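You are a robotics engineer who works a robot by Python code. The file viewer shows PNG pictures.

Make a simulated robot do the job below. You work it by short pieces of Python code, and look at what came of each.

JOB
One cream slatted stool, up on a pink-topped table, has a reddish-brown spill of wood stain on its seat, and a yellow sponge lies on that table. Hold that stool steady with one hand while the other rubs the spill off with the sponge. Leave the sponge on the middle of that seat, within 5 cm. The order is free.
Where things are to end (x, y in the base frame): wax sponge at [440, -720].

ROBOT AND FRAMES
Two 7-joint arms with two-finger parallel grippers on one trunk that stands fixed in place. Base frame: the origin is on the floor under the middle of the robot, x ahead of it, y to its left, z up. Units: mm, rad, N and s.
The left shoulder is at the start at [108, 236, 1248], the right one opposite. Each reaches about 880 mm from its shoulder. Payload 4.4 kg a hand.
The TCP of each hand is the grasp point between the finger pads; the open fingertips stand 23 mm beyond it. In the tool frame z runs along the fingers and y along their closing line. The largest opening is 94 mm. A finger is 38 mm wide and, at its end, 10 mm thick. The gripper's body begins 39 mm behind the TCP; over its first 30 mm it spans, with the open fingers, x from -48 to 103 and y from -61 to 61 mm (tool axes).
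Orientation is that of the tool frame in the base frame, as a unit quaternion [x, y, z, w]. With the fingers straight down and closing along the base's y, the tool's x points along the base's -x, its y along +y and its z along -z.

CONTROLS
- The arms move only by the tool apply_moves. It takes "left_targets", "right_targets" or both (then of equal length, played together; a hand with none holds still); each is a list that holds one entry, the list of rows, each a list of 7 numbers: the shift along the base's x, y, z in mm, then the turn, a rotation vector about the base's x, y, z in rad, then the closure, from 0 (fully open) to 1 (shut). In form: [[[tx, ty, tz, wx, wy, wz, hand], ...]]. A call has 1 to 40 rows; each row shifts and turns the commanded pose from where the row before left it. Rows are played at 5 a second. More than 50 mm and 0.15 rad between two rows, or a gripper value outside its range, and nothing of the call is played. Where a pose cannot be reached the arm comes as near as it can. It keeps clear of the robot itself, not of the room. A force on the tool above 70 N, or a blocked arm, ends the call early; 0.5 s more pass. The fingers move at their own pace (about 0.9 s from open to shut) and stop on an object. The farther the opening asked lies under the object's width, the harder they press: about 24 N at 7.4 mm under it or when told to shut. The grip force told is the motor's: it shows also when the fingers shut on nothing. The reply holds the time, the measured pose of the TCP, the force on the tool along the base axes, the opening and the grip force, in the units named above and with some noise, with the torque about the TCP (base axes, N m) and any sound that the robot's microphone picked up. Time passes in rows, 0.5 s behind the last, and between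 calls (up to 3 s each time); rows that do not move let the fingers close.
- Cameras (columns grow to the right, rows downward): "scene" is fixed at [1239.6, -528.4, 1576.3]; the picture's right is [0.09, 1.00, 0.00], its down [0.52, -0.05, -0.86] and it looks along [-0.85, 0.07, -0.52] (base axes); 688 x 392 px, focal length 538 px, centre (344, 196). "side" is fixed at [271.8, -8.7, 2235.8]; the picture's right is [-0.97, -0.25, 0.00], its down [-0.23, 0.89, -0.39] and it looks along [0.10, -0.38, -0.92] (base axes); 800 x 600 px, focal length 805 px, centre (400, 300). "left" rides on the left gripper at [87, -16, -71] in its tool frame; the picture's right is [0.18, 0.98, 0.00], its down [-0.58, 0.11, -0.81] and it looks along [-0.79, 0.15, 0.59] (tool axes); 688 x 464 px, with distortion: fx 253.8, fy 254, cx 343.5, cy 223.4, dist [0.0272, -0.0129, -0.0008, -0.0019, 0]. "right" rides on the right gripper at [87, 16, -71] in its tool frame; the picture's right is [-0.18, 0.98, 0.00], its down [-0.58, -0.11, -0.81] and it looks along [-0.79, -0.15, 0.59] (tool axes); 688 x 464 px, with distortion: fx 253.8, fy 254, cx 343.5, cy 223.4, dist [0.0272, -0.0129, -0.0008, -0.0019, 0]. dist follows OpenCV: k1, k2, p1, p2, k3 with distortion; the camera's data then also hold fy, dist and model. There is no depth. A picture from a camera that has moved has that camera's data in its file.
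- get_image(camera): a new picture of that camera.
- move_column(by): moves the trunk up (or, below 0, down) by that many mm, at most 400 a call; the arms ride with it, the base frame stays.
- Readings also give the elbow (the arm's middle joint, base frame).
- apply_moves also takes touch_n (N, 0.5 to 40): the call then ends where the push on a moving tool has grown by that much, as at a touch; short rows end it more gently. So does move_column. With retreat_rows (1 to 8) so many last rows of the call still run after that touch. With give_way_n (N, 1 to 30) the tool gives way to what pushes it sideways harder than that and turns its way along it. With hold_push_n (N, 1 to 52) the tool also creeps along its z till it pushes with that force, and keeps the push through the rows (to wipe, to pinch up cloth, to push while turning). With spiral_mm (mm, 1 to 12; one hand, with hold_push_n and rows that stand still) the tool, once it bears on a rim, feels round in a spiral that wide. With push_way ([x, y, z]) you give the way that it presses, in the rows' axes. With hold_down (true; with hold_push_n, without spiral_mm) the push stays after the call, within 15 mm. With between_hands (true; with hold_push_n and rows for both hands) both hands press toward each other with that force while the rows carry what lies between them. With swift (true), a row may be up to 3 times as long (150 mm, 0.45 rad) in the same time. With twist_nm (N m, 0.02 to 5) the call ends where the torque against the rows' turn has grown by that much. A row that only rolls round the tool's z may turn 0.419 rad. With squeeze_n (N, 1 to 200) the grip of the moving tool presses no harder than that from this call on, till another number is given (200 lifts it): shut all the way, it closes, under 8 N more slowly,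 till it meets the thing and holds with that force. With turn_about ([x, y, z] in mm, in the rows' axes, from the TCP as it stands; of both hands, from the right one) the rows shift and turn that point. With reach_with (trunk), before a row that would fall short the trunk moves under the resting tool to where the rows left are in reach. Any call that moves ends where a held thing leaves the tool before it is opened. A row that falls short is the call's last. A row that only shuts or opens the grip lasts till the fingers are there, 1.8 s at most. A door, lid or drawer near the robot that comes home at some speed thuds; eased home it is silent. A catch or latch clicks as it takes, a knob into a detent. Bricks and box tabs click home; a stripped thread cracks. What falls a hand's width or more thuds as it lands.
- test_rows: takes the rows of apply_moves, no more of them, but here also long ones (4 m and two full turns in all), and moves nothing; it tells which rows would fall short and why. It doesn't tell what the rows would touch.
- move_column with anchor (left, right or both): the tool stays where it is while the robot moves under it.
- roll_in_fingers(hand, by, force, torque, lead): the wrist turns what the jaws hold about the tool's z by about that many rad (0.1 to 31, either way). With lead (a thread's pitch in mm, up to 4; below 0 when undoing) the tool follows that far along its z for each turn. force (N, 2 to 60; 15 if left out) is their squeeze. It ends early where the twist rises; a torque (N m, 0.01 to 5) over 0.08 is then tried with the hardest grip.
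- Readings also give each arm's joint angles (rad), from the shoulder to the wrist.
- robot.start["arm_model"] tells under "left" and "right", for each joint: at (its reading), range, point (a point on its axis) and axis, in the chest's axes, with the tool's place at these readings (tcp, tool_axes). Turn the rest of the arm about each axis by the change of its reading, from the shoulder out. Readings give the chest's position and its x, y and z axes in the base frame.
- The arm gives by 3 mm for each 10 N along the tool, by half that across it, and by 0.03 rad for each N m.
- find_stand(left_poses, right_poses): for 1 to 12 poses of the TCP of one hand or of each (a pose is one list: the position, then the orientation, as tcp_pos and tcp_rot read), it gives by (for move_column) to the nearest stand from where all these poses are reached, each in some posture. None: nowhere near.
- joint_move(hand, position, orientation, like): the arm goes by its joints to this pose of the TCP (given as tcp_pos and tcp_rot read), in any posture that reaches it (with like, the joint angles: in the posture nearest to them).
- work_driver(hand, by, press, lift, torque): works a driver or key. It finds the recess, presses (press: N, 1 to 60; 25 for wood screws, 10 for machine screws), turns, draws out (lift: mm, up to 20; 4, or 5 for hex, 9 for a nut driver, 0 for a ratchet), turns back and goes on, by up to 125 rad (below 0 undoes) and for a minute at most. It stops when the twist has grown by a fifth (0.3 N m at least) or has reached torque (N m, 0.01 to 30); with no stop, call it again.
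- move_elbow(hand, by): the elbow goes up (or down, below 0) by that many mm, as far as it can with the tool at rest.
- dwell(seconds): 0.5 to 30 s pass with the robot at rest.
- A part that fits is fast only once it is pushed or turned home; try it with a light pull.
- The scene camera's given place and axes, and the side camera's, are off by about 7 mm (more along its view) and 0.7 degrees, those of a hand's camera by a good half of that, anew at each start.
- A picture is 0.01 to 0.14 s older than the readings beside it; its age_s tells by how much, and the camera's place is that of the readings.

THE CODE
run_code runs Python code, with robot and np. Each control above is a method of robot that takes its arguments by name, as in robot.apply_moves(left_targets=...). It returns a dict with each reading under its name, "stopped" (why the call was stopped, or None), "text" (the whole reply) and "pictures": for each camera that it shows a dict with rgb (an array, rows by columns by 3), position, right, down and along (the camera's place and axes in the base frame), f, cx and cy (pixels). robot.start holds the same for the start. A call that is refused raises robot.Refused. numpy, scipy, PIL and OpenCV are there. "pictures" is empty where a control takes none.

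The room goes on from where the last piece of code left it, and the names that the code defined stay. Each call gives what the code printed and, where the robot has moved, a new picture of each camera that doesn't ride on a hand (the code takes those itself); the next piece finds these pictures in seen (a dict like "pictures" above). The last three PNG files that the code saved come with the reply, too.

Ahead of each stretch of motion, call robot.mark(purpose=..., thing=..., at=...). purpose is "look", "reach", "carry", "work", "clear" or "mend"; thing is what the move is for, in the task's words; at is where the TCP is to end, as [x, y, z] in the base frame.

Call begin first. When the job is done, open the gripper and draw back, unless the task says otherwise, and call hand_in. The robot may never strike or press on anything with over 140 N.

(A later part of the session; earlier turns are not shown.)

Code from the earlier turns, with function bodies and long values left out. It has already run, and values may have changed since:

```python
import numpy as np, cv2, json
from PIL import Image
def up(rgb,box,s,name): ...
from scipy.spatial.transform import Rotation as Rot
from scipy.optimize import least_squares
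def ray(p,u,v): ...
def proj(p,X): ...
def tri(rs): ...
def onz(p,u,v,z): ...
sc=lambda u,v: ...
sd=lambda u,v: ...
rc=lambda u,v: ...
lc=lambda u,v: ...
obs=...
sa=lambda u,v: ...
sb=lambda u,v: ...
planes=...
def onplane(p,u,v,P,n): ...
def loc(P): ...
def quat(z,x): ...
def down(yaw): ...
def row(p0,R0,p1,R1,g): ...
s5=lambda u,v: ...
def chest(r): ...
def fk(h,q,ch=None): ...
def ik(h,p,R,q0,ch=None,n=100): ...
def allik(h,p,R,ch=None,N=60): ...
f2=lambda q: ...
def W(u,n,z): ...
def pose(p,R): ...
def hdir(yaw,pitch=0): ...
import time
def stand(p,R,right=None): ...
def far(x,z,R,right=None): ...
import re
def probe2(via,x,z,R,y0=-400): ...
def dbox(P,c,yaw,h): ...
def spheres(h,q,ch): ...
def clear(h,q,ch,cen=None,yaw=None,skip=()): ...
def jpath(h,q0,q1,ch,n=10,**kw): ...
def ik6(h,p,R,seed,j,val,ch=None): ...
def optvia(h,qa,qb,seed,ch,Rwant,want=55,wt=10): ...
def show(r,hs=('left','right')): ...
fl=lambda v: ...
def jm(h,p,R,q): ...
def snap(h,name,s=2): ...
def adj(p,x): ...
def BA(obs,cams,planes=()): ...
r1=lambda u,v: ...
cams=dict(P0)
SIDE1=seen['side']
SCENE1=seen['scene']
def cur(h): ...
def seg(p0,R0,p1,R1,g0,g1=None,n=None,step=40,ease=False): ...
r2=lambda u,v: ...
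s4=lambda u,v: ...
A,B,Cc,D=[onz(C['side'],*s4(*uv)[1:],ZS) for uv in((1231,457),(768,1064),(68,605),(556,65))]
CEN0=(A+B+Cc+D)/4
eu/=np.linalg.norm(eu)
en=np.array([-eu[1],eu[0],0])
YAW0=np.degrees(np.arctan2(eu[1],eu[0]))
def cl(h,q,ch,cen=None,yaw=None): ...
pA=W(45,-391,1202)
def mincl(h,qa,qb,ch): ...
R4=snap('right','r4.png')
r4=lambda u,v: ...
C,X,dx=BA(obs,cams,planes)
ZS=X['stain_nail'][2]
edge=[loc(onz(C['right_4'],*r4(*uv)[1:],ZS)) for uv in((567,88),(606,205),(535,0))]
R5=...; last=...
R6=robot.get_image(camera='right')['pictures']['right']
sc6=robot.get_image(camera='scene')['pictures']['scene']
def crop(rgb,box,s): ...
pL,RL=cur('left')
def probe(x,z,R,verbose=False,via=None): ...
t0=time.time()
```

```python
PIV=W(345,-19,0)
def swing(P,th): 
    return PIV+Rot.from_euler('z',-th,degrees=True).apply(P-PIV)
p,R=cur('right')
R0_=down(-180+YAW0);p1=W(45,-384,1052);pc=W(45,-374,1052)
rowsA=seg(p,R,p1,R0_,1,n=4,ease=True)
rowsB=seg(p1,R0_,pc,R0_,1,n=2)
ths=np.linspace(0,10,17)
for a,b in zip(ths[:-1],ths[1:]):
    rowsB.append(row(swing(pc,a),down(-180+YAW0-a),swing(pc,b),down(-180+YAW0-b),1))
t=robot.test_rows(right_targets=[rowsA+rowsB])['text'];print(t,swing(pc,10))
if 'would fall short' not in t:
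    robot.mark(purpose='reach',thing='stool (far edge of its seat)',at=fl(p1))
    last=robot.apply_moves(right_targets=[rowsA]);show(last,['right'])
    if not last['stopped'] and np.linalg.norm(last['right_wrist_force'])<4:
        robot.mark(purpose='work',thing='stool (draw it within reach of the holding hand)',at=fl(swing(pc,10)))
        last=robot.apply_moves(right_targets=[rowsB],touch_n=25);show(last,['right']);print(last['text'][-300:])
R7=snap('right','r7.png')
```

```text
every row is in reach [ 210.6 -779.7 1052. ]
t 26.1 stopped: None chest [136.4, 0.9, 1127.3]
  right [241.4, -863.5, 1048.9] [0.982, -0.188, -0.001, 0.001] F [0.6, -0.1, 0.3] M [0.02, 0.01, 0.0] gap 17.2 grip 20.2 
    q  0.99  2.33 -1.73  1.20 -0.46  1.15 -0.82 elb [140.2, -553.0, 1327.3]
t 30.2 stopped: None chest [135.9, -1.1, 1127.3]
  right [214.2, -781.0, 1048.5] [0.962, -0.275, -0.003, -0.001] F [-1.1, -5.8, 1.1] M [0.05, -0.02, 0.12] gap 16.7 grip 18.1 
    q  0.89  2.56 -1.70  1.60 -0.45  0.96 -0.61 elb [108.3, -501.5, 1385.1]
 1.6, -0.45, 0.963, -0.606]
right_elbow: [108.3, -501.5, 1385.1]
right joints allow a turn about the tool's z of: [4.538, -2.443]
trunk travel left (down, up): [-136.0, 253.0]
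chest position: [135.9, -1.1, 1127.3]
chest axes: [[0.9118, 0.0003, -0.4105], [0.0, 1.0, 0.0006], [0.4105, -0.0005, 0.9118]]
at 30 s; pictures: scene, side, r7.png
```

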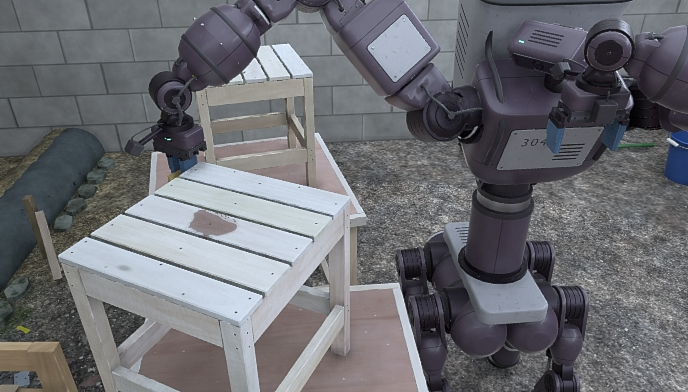

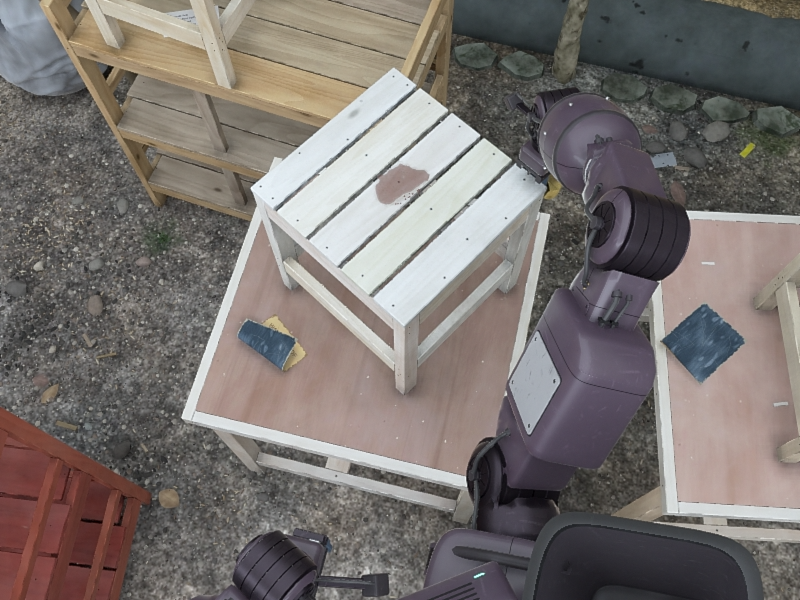

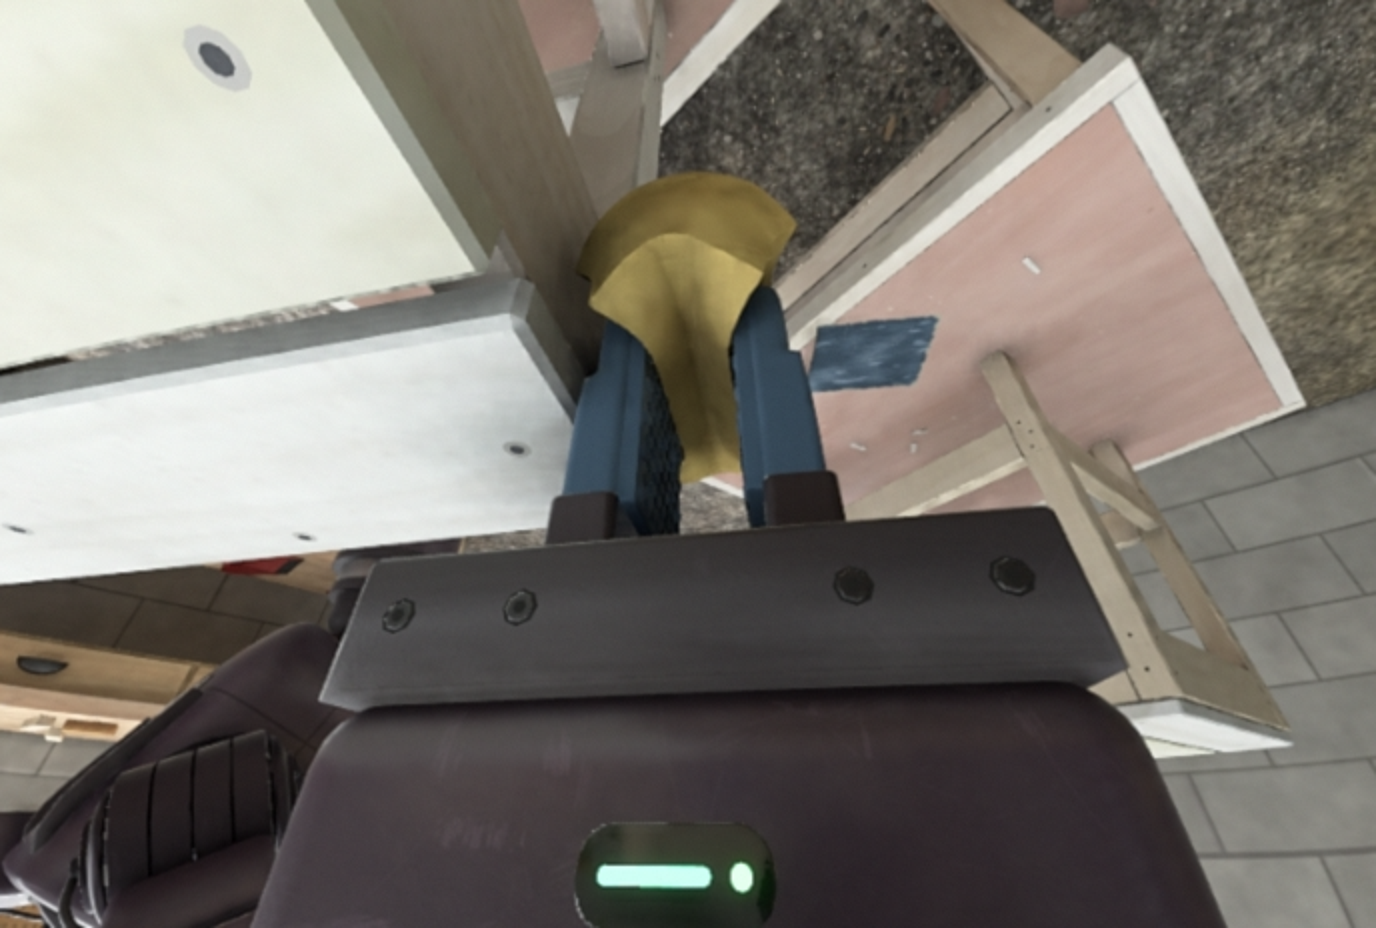

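```python
sd7=robot.get_image(camera='side')['pictures']['side'];sc7=robot.get_image(camera='scene')['pictures']['scene']
NAILS=[k for k in planes[0] if k!='stain_nail'];N0=np.array([X[k] for k in NAILS]);N0[:,2]=ZS
def moved(P,x): 
    return CEN0+Rot.from_euler('z',x[2],degrees=True).apply(P-CEN0)+[x[0],x[1],0]
def dark(rgb,uv,w=4):
    g=rgb.astype(float).mean(2);g=cv2.GaussianBlur(g,(0,0),2.0)-cv2.GaussianBlur(g,(0,0),0.7)
    u,v=np.floor(uv).astype(int);s=g[v-w:v+w+1,u-w:u+w+1];j,i=np.unravel_index(s.argmax(),s.shape)
    u+=i-w;v+=j-w;s=np.maximum(g[v-1:v+2,u-1:u+2],0)
    return np.array([u+.5+(s.sum(0)@[-1,0,1])/s.sum(),v+.5+(s.sum(1)@[-1,0,1])/s.sum()])
def fitstool(pics,x0):
    x=np.array(x0,float)
    for w in(4,2):
        U={c:np.array([dark(p['rgb'],uv,w) for uv in proj(C[c],moved(N0,x))]) for c,p in pics.items()}
        s=least_squares(lambda x:np.concatenate([(proj(C[c],moved(N0,x))-U[c]).ravel() for c in U]),x,loss='cauchy',f_scale=.5);x=s.x
    return x,np.median(np.abs(s.fun))
print('before',fitstool(dict(side=SIDE1,scene=SCENE1),[0,0,0]))
x0=np.r_[(swing(CEN0,9.7)-CEN0)[:2],-9.7]
XS,e=fitstool(dict(side=sd7,scene=sc7),x0);print('now',x0,XS,e,np.hypot(*XS[:2]))
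print('leg',moved(W(13.5,-19.5,950),XS),'corner',moved(B,XS))
def ortho(pic,cam,x,box=(90,270,-270,-90),s=4):
    u0,u1,n0,n1=box;uu,nn=np.meshgrid(np.arange(u0,u1,1/s),np.arange(n1,n0,-1/s))
    P=B+uu.reshape(-1,1)*eu+nn.reshape(-1,1)*en;P[:,2]=ZS
    uv=proj(cam,moved(P,x)).astype(np.float32)-(0 if 'dist' in cam else .5)
    return cv2.remap(pic['rgb'],uv[:,0].reshape(uu.shape),uv[:,1].reshape(uu.shape),cv2.INTER_CUBIC)
Image.fromarray(np.vstack([np.hstack([ortho(SIDE1,C['side'],[0,0,0],s=3),ortho(SCENE1,C['scene'],[0,0,0],s=3)]),np.hstack([ortho(sd7,C['side'],XS,s=3),ortho(sc7,C['scene'],XS,s=3)])])).save('a.png')
up(sd7['rgb'],(240,50,570,400),4,'b.png');up(sc7['rgb'],(40,140,400,392),4,'c.png')
```

```text
before (array([0. , 0.3, 0. ]), np.float64(0.14730962169431905))
code32:10: RuntimeWarning: invalid value encountered in scalar divide
  return np.array([u+.5+(s.sum(0)@[-1,0,1])/s.sum(),v+.5+(s.sum(1)@[-1,0,1])/s.sum()])
Traceback (most recent call last):
  File "code32", line 19, in <module>
    XS,e=fitstool(dict(side=sd7,scene=sc7),x0);print('now',x0,XS,e,np.hypot(*XS[:2]))
         ~~~~~~~~^^^^^^^^^^^^^^^^^^^^^^^^^^^^^
  File "code32", line 15, in fitstool
    s=least_squares(lambda x:np.concatenate([(proj(C[c],moved(N0,x))-U[c]).ravel() for c in U]),x,loss='cauchy',f_scale=.5);x=s.x
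ValueError: Residuals are not finite in the initial point.
at 30 s; pictures: none, as the robot has not moved
```

```python
def dark(rgb,uv,w=4):
    g=rgb.astype(float).mean(2);g=cv2.GaussianBlur(g,(0,0),0.9)
    gy,gx=np.gradient(g);gyy,gxy=np.gradient(gy);gxx=np.gradient(gx)[1]
    g=(gxx+gyy)/2-np.sqrt(((gxx-gyy)/2)**2+gxy**2)
    u,v=np.floor(uv).astype(int);s=g[v-w:v+w+1,u-w:u+w+1];j,i=np.unravel_index(s.argmax(),s.shape)
    u+=i-w;v+=j-w;s=np.maximum(g[v-1:v+2,u-1:u+2],1e-6)
    return np.array([u+.5+(s.sum(0)@[-1,0,1])/s.sum(),v+.5+(s.sum(1)@[-1,0,1])/s.sum()])
print('before',fitstool(dict(side=SIDE1,scene=SCENE1),[0,0,0]))
XS,e=fitstool(dict(side=sd7,scene=sc7),x0);print('now',x0,XS,e,np.hypot(*XS[:2]))
print('leg',moved(W(13.5,-19.5,950),XS),'corner',moved(B,XS))
def ortho(pic,cam,x,box=(90,270,-270,-90),s=4):
    u0,u1,n0,n1=box;uu,nn=np.meshgrid(np.arange(u0,u1,1/s),np.arange(n1,n0,-1/s))
    P=B+uu.reshape(-1,1)*eu+nn.reshape(-1,1)*en;P[:,2]=ZS
    uv=proj(cam,moved(P,x)).astype(np.float32)-np.float32(0 if 'dist' in cam else .5)
    return cv2.remap(pic['rgb'],uv[:,0].reshape(uu.shape),uv[:,1].reshape(uu.shape),cv2.INTER_CUBIC)
Image.fromarray(np.vstack([np.hstack([ortho(SIDE1,C['side'],[0,0,0],s=3),ortho(SCENE1,C['scene'],[0,0,0],s=3)]),np.hstack([ortho(sd7,C['side'],XS,s=3),ortho(sc7,C['scene'],XS,s=3)])])).save('a.png')
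up(sd7['rgb'],(240,50,570,400),4,'b.png');up(sc7['rgb'],(40,140,400,392),4,'c.png')
```

```text
before (array([0. , 0.3, 0. ]), np.float64(0.16125840484448872))
now [-10.5  36.8  -9.7] [ -5.9  34.6 -10.6] 1.0082940080358611 35.061538801079905
leg [ 379.2 -465.5  950. ] corner [ 378.3 -441.8 1057.1]
at 30 s; pictures: a.png, b.png, c.png
```

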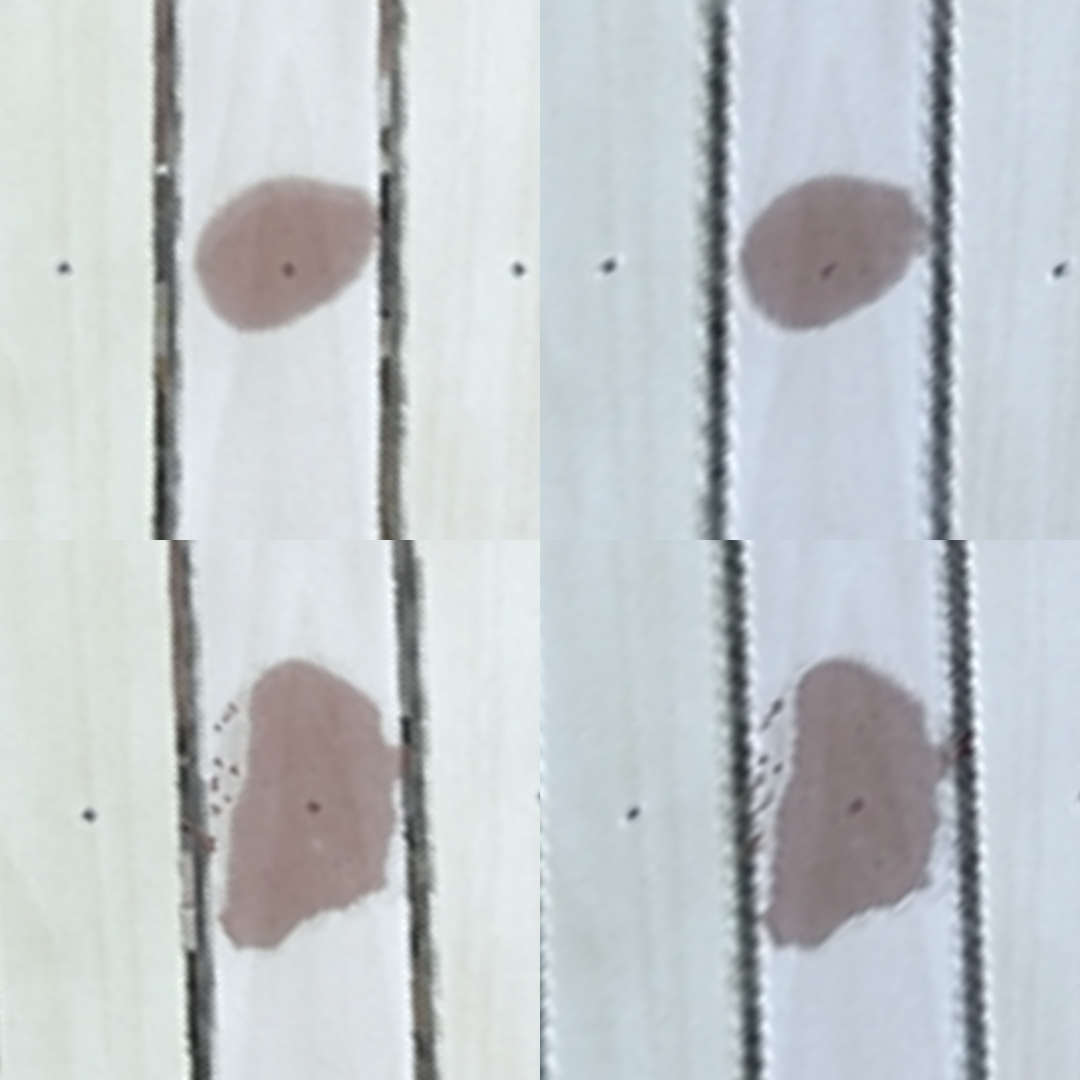

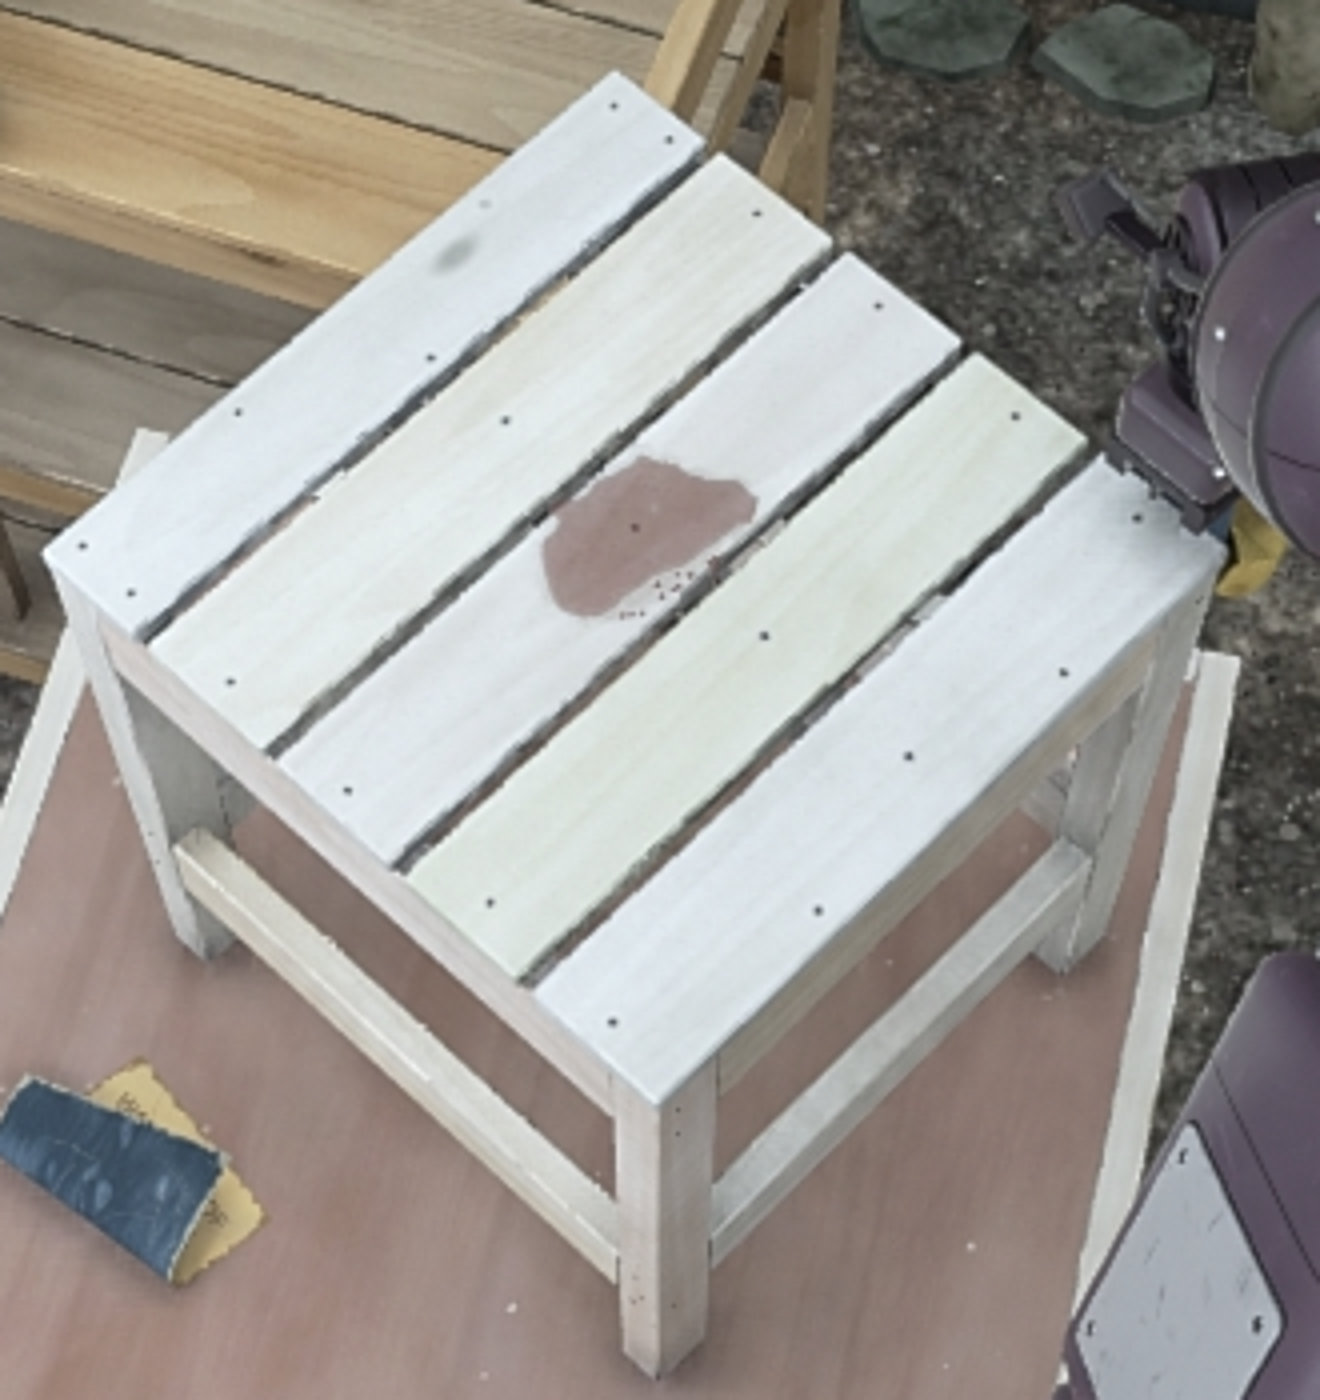

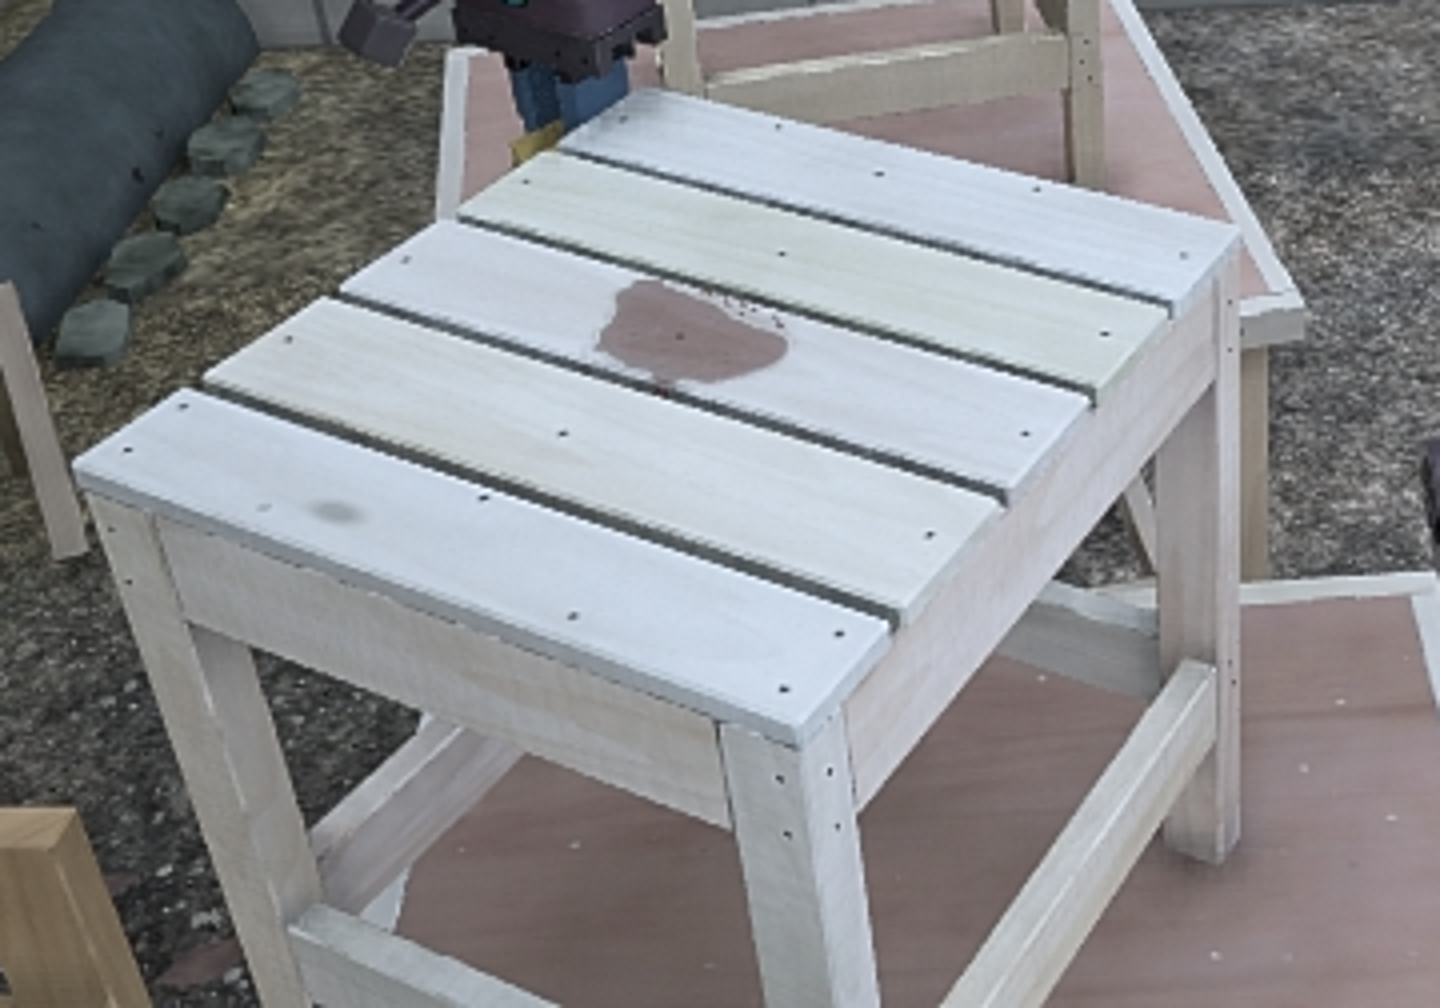

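```python
sb4=lambda u,v:(240+u/4,50+v/4);sc4=lambda u,v:(40+u/4,140+v/4)
pk=dict(n1=((83,546),(784,689)),n2=((131,593),(839,634)),n3=((231,681),(930,534)),n4=((348,791),(1025,433)),n5=((490,903),(1104,333)),n6=((612,1022),(1183,255)),m1=((614,106),(128,450)),m2=((669,139),(183,405)),m3=((757,213),(288,339)),m4=((878,306),(405,260)),m5=((1015,416),(526,181)),c2=((505,420),(563,433)),c4=((764,636),(781,254)),c5=((909,756),(879,174)),c6=((818,911),(1037,189)),c7=((1064,672),(778,126)))
Pn=np.array([tri([ray(C['side'],*sb4(*a)),ray(C['scene'],*sc4(*b))])[0] for a,b in pk.values()]);Po=np.array([X[k] for k in pk])
s=least_squares(lambda x:(moved(Po,x)-Pn)[:,:2].ravel(),[0,30,-10]);print(s.x,np.abs(s.fun).max(),Pn[:,2])
XS,e=fitstool(dict(side=sd7,scene=sc7),s.x);print(XS,e,np.hypot(*XS[:2]))
print('leg',moved(W(13.5,-19.5,950),XS),'corner',moved(B,XS),'centre',moved(CEN0,XS))
print('feet',[moved(W(u,n,657),XS) for u,n in((0,-346),(358,-346),(358,0))])
Image.fromarray(np.hstack([ortho(sd7,C['side'],XS),ortho(sc7,C['scene'],XS)])).save('a.png')
```

```text
[ 1.3 30.8 -8.1] 0.7445700997566291 [1056.9 1056.9 1057.2 1056.7 1056.6 1056.7 1057.6 1058.5 1057.7 1057.1 1057.1 1057.7 1056.8 1057.  1056.2 1057.3]
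[ 1.4 31.1 -8.2] 0.16248471856504665 31.107511074392463
leg [ 377.4 -471.5  950. ] corner [ 375.5 -447.9 1057.1] centre [ 443.2 -687.6 1057.1]
feet [array([ 201.2, -746.8,  657. ]), array([ 510.5, -927.1,  657. ]), array([ 684.8, -628.2,  657. ])]
at 30 s; pictures: a.png
```

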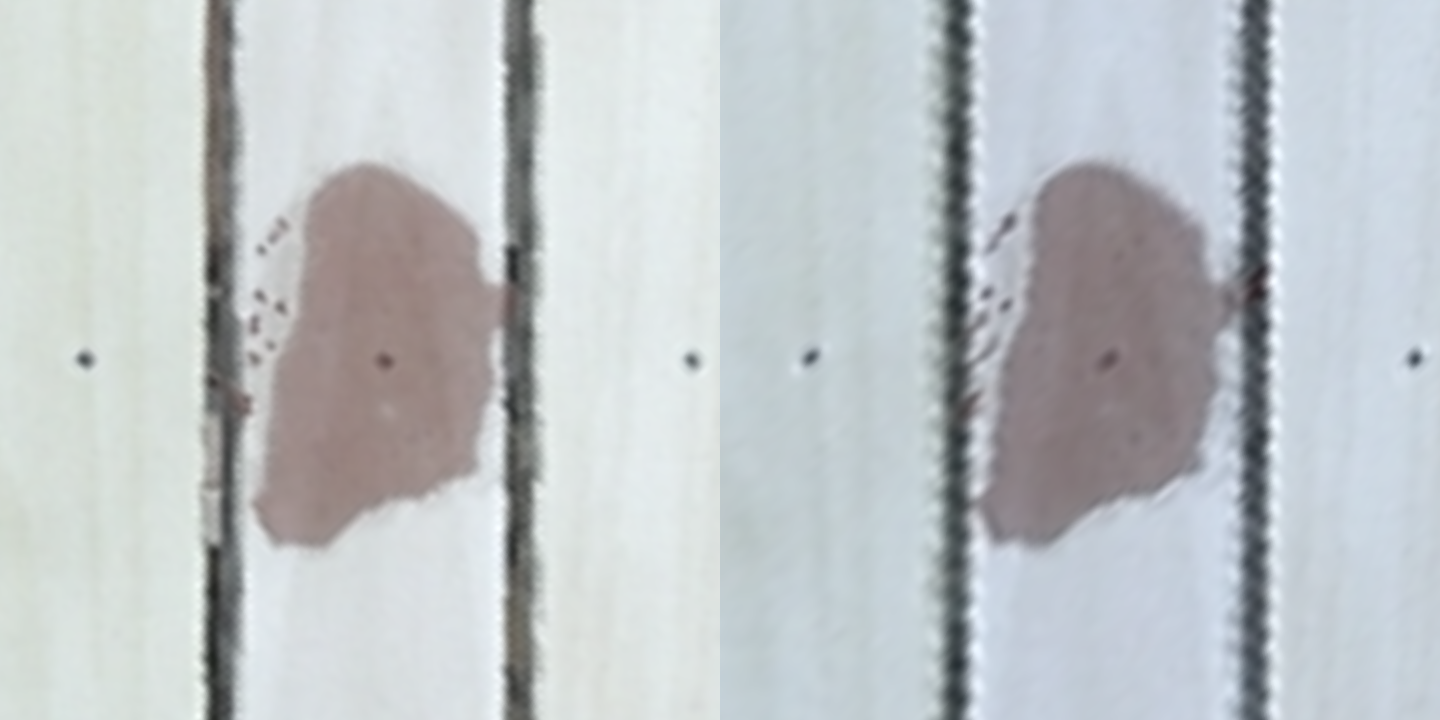

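```python
def W2(u,n,z): 
    P=moved(W(u,n,z),XS);return P
d=np.array([-0.27,0.963,0])*19
rows=seg([0,0,0],down(0),d,down(-1),1,n=9,ease=True)
t=robot.test_rows(right_targets=[rows])['text'];print(t)
if 'would fall short' not in t:
    robot.mark(purpose='work',thing='stool (draw it within reach of the holding hand)',at=fl(cur('right')[0]+d))
    last=robot.apply_moves(right_targets=[rows],touch_n=20);show(last)
sd8=robot.get_image(camera='side')['pictures']['side'];sc8=robot.get_image(camera='scene')['pictures']['scene']
def refit(pics,cands):
    return min((fitstool(pics,x) for x in cands),key=lambda t:t[1])
XS,e=refit(dict(side=sd8,scene=sc8),[XS*k+[dx_,0,0] for k in(1.2,1.3) for dx_ in(-3,3)]);print(XS,e,np.hypot(*XS[:2]))
print('leg',W2(13.5,-19.5,950),'centre',moved(CEN0,XS))
Image.fromarray(np.hstack([ortho(sd8,C['side'],XS),ortho(sc8,C['scene'],XS)])).save('a.png')
```

```text
right hand would fall short: row 8 (row 8: joint 2 at its end (1 is at the shoulder); short by 4.0 mm and 0.0 rad; another posture of the arm reaches the last pose; with reach_with the robot looks for a place from which the rows are in reach)
[ 1.4 31.1 -8.2] 0.15993112481778837 31.108930710073757
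leg [ 377.4 -471.5  950. ] centre [ 443.2 -687.6 1057.1]
at 30 s; pictures: scene, side, a.png
```

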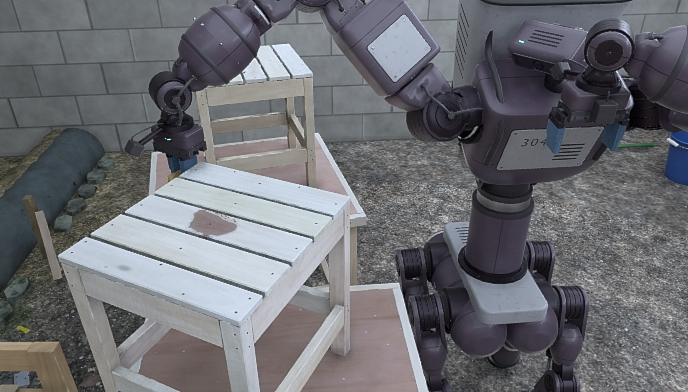

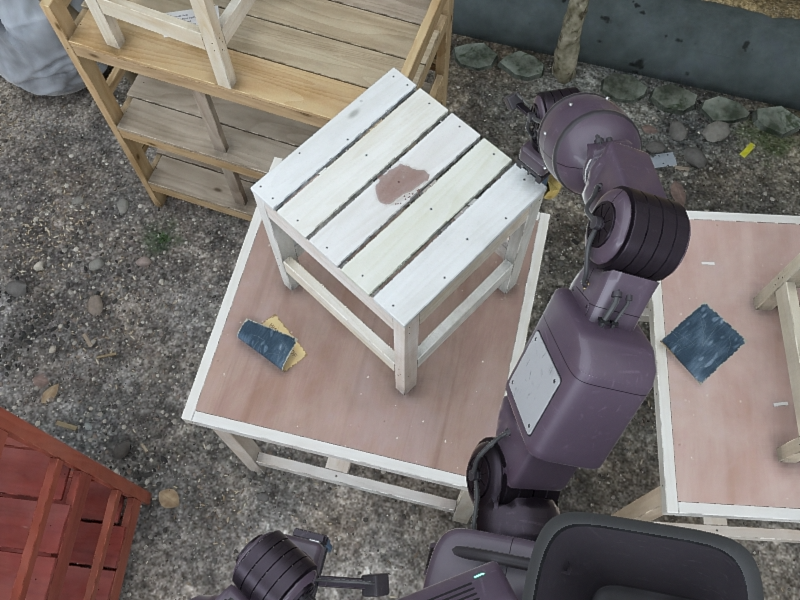

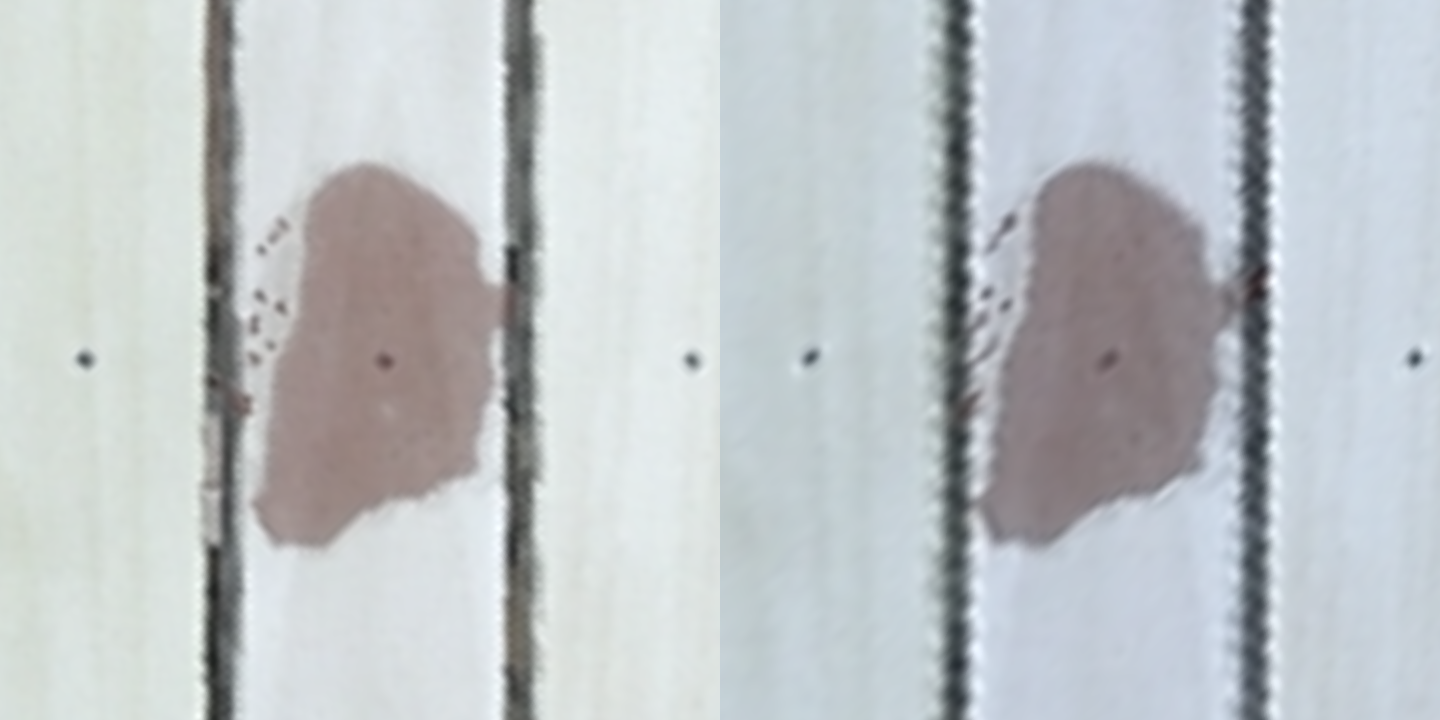

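```python
d=np.array([-0.27,0.963,0])*18
rows=seg([0,0,0],down(0),d+[0,0,3],Rot.from_rotvec([0.085,0.02,0])*down(-1),1,n=9,ease=True)
t=robot.test_rows(right_targets=[rows])['text'];print(t)
if 'would fall short' not in t:
    robot.mark(purpose='work',thing='stool (draw it within reach of the holding hand)',at=fl(cur('right')[0]+d))
    last=robot.apply_moves(right_targets=[rows],touch_n=20);show(last)
sd8=robot.get_image(camera='side')['pictures']['side'];sc8=robot.get_image(camera='scene')['pictures']['scene']
XS,e=refit(dict(side=sd8,scene=sc8),[XS*k+[dx_,0,0] for k in(1.2,1.3) for dx_ in(-3,3)]);print(XS,e,np.hypot(*XS[:2]))
print('leg',W2(13.5,-19.5,950),'centre',moved(CEN0,XS))
Image.fromarray(np.hstack([ortho(sd8,C['side'],XS),ortho(sc8,C['scene'],XS)])).save('a.png')
```

```text
every row is in reach
t 32.4 stopped: None chest [135.5, -1.1, 1127.6]
  left [405.1, -39.2, 1172.8] [0.0, 0.999, 0.002, -0.032] F [0.2, 0.1, -0.1] M [0.0, 0.01, -0.01] gap 94.0 grip 0.1 
    q  2.18  0.66 -0.94  2.12 -1.07  1.76 -1.09 elb [543.1, 270.3, 1247.7]
  right [208.3, -764.3, 1052.0] [0.959, -0.281, -0.023, -0.038] F [-2.3, -6.5, 0.3] M [0.01, 0.04, 0.07] gap 16.8 grip 17.7 
    q  0.81  2.56 -1.69  1.61 -0.36  1.03 -0.65 elb [122.3, -495.3, 1392.1]
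[  1.6  38.1 -10.2] 0.1806516190411145 38.134817643954904
leg [ 385.2 -462.3  950. ] centre [ 443.3 -680.6 1057.1]
at 32 s; pictures: scene, side, a.png
```

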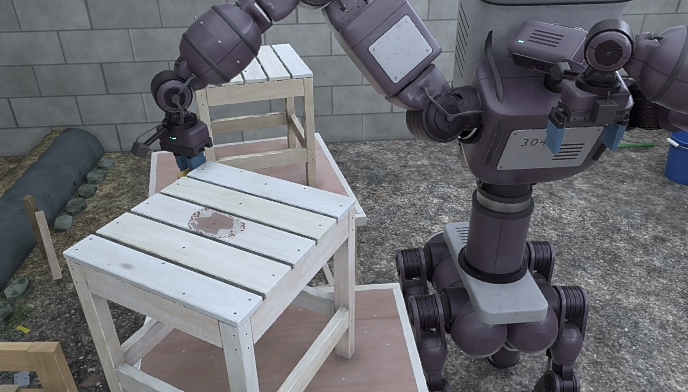

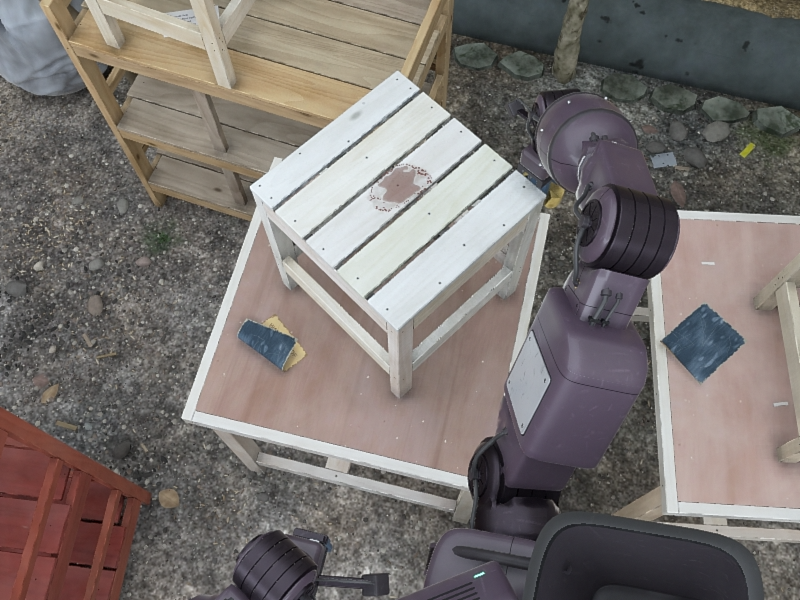

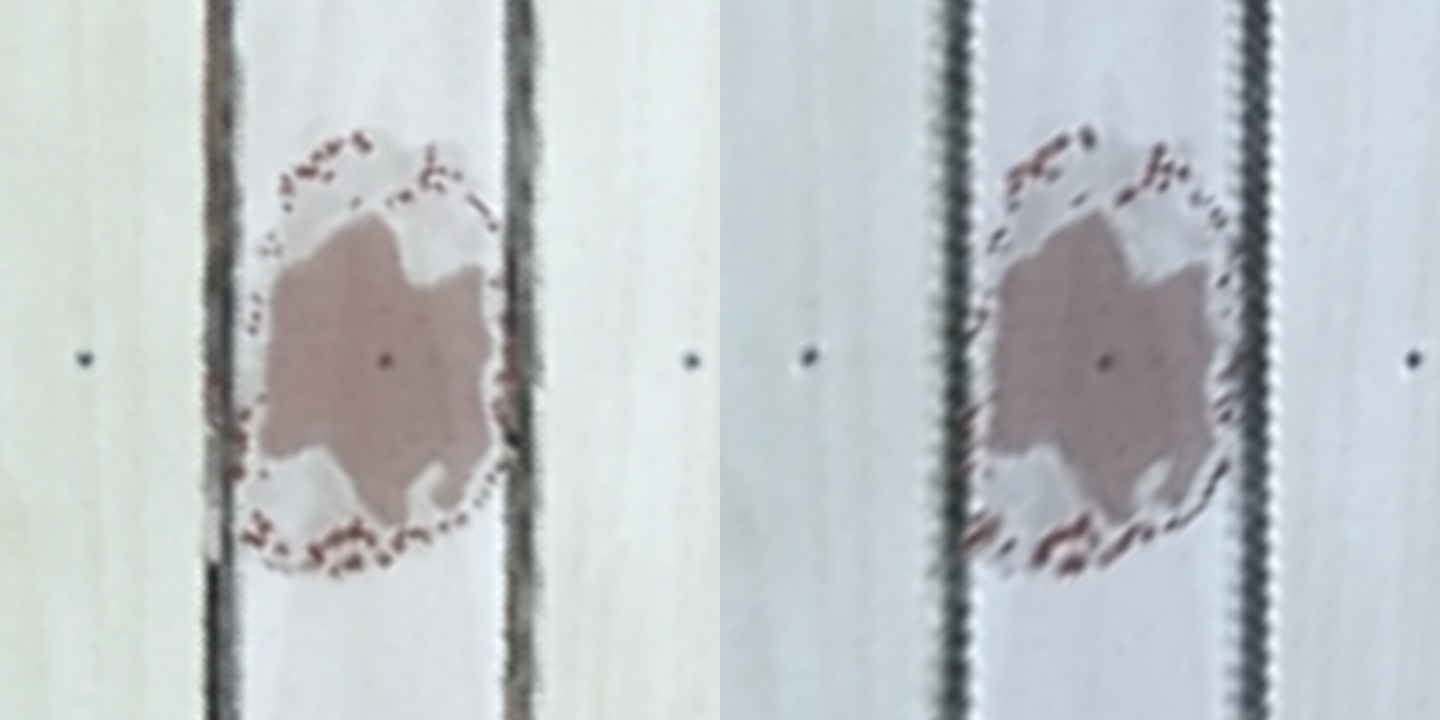

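```python
from scipy.interpolate import CubicSpline, PchipInterpolator
from scipy.spatial.transform import Slerp
def curve(pts,ts,Rs,tr,gs,n):
    s=np.linspace(0,1,n+1);s=0.6*(0.5-0.5*np.cos(np.pi*s))+0.4*s;s=np.clip(s,0,1)
    P=PchipInterpolator(ts,np.array(pts,float))(s);Q=Slerp(tr,Rot.concatenate(Rs))(s)
    return [row(P[i],Q[i],P[i+1],Q[i+1],gs[0]+(gs[1]-gs[0])*s[i+1]) for i in range(n)]
YAW=YAW0+XS[2];Rrub=down(-180+YAW)
LEG=W2(13.5,-19.5,950);aL=hdir(-111);RLg=quat(aL,[0,0,1]);pLg=LEG-aL*14.5;pLpre=LEG-aL*55
print(pLg,pLpre)
pL,RL=cur('left');p,R=cur('right')
N=20
rowsL=curve([pL,[440,-290,985],pLpre],[0,.7,1],[RL,RLg,RLg],[0,.97,1],(0,.3),N)
pH=W2(182,-250,1116)
rowsR=curve([p,p+[-4,-9,22],p+[8,-12,72],(p+pH)/2+[0,0,48],pH],[0,.12,.35,.65,1],[R,Rrub,Rrub],[0,.7,1],(1,1),N)
print(np.max(np.linalg.norm(np.array(rowsL)[:,:3],axis=1)),np.max(np.linalg.norm(np.array(rowsL)[:,3:6],axis=1))*100)
exL=seg(pLpre,RLg,pLg,RLg,.3,n=2)+[fl(np.r_[aL*2.5,0,0,0,.3])]*4
exR=[row(a,Rrub,b,Rrub,1) for a,b in zip([pH,W2(182,-250,1085),W2(182,-100,1085),W2(150,-250,1085),W2(150,-100,1085),W2(215,-250,1085)],[W2(182,-250,1085),W2(182,-100,1085),W2(150,-250,1085),W2(150,-100,1085),W2(215,-250,1085),W2(215,-100,1085)])]
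print(robot.test_rows(left_targets=[rowsL+exL],right_targets=[rowsR+exR])['text'])
```

```text
[ 390.4 -448.8  950. ] [ 404.9 -411.   950. ]
29.261049565188113 12.791549092437954
left hand would fall short: row 24, 25, 26 (row 24: the arm would meet the robot's body; short by 4.0 mm and 0.0 rad; no clear posture reaches the last pose from here; with reach_with the robot looks for a place from which the rows are in reach)
right hand would fall short: row 5, 6, 7, 8, 9, 10, 11, 12, 13, 14, 15, 16, 17 (row 5: joint 2 at its end (1 is at the shoulder); short by 8.0 mm and 0.0 rad; another posture of the arm reaches the last pose; with reach_with the robot looks for a place from which the rows are in reach)
at 32 s; pictures: scene, side
```

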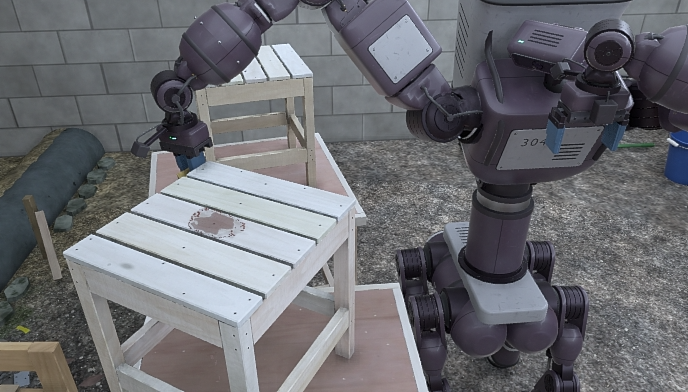

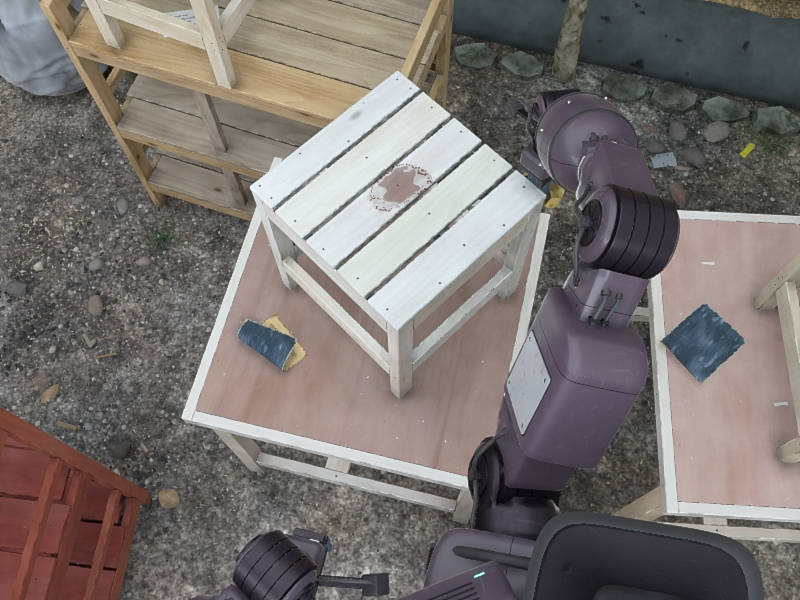

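```python
def loc2(P):
    Q=CEN0+Rot.from_euler('z',-XS[2],degrees=True).apply(np.array(P,float)-CEN0-[XS[0],XS[1],0]);return loc(Q)
print(loc2(p))
for mid in([(40,-398,1068),(85,-405,1112),(150,-335,1125)],[(45,-405,1068),(100,-412,1112),(165,-340,1125)]):
    rowsR=curve([p]+[W2(*m) for m in mid]+[pH],[0,.15,.4,.7,1],[R,Rrub,Rrub],[0,.9,1],(1,1),N)
    t=robot.test_rows(right_targets=[rowsR+exR])['text'];print(t)
    if 'would fall short' not in t: break
PP=p+np.cumsum(np.array(rowsR)[:,:3],0);print(np.array([loc2(x) for x in PP]))
chn=chest(last)
for q in allik('right',W2(182,-180,1088),Rrub,chn,N=40):
    if q[5]>0 and q[4]<0.5: print(f2(q),fk('right',q,chn)[2][3])
```

```text
[  25.1 -369.3 1052. ]
every row is in reach
[[  27.3 -374.8 1054. ]
 [  30.5 -381.6 1057. ]
 [  34.5 -389.  1061. ]
 [  38.9 -396.2 1066.4]
 [  44.3 -402.6 1073.9]
 [  53.8 -407.3 1085.1]
 [  66.3 -409.4 1097.9]
 [  79.3 -407.6 1108.7]
 [  90.8 -400.8 1114.3]
 [ 105.2 -387.7 1118.5]
 [ 121.2 -370.7 1121.9]
 [ 136.7 -352.5 1124.2]
 [ 149.4 -335.9 1125. ]
 [ 158.8 -320.9 1124.7]
 [ 166.1 -305.8 1123.9]
 [ 171.7 -291.4 1122.6]
 [ 175.8 -278.2 1121. ]
 [ 178.7 -266.8 1119.2]
 [ 180.7 -257.3 1117.5]
 [ 182.  -250.  1116. ]]
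 2.72  2.35 -2.01  1.65 -1.60  1.89  0.41 [ 122.3 -605.  1143.3]
 2.31  2.29 -1.80  1.66 -1.43  1.71  0.39 [ 110.4 -600.  1197.3]
 1.59  2.29 -1.38  1.66 -1.16  1.45  0.32 [ 114.2 -577.5 1278.5]
 1.21  2.33 -1.18  1.66 -1.00  1.31  0.25 [ 128.5 -557.2 1321.1]
 1.14  2.34 -1.15  1.66 -0.96  1.29  0.23 [ 132.4 -552.5 1329.3]
 1.04  2.36 -1.10  1.65 -0.90  1.25  0.19 [ 139.5 -544.6 1341.7]
 0.68  2.46 -0.98  1.64 -0.65  1.11  0.04 [ 174.5 -511.  1382.6]
 0.48  2.53 -0.95  1.63 -0.46  1.03 -0.10 [ 204.6 -486.1 1402.7]
-0.29  1.47  1.08  1.61 -1.59  1.95  0.45 [ 126.1 -620.7 1122.8]
-0.52  1.52  1.18  1.60 -1.50  1.84  0.45 [ 114.9 -618.2 1157.3]
-1.14  1.57  1.52  1.59 -1.31  1.59  0.40 [ 105.7 -603.2 1236.2]
at 32 s; pictures: scene, side
```

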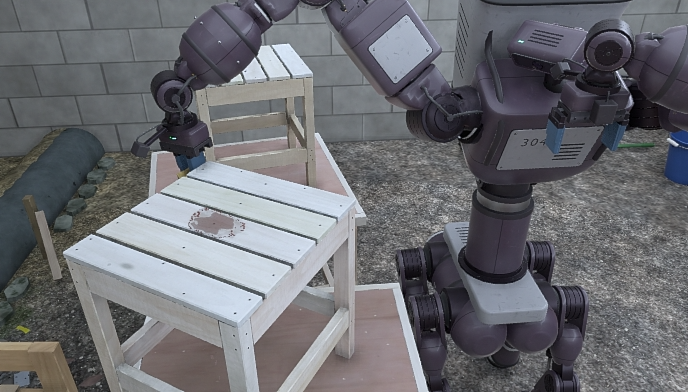

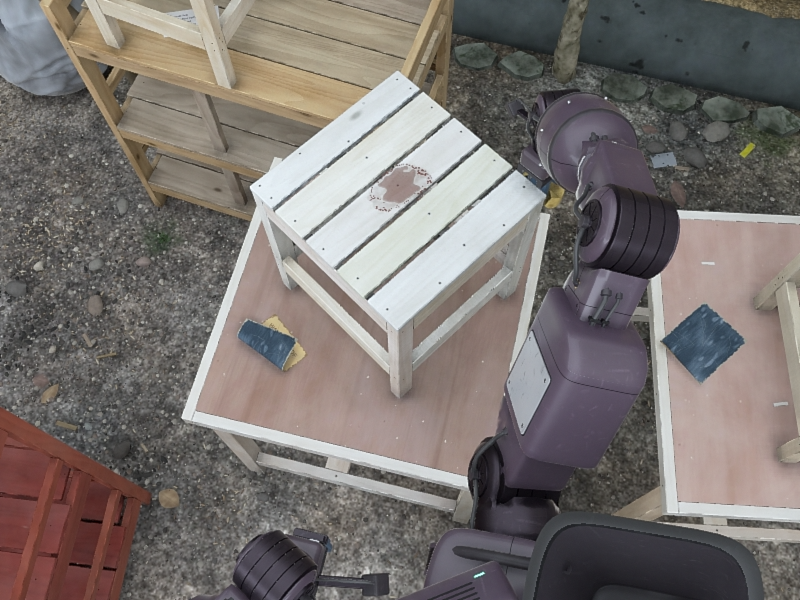

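```python
t=robot.test_rows(left_targets=[rowsL],right_targets=[rowsR])['text'];print(t)
if 'would fall short' not in t:
    robot.mark(purpose='reach',thing='stool (its near leg, to hold it steady)',at=fl(pLg))
    last=robot.apply_moves(left_targets=[rowsL],right_targets=[rowsR]);show(last)
def look(name='a.png',box=(90,270,-270,-90)):
    global XS,sdN,scN
    sdN=robot.get_image(camera='side')['pictures']['side'];scN=robot.get_image(camera='scene')['pictures']['scene']
    x,e=fitstool(dict(side=sdN,scene=scN),XS);print('stool',x,round(e,2),round(np.hypot(*x[:2]),1))
    XS=x
    Image.fromarray(np.hstack([ortho(sdN,C['side'],XS,box),ortho(scN,C['scene'],XS,box)])).save(name)
look()
L9=snap('left','l9.png');R9=snap('right','r9.png')
```

```text
every row is in reach
t 37.5 stopped: None chest [136.5, 0.4, 1128.3]
  left [406.7, -410.6, 949.4] [0.4, -0.58, 0.401, 0.585] F [0.7, -0.3, 0.0] M [0.02, -0.01, 0.0] gap 66.8 grip 0.1 
    q  1.44 -0.10 -1.16  1.36 -1.10  0.36 -1.14 elb [453.9, 86.5, 913.5]
  right [406.8, -744.3, 1115.1] [0.961, -0.278, -0.003, -0.002] F [-0.3, 0.3, 0.5] M [-0.04, 0.0, -0.03] gap 17.2 grip 19.7 
    q  0.55  2.49 -1.08  1.46 -0.44  1.16 -0.25 elb [194.4, -498.1, 1393.9]
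stool [  1.3  38.  -10.2] 0.2 38.0
at 38 s; pictures: scene, side, a.png, l9.png, r9.png
```

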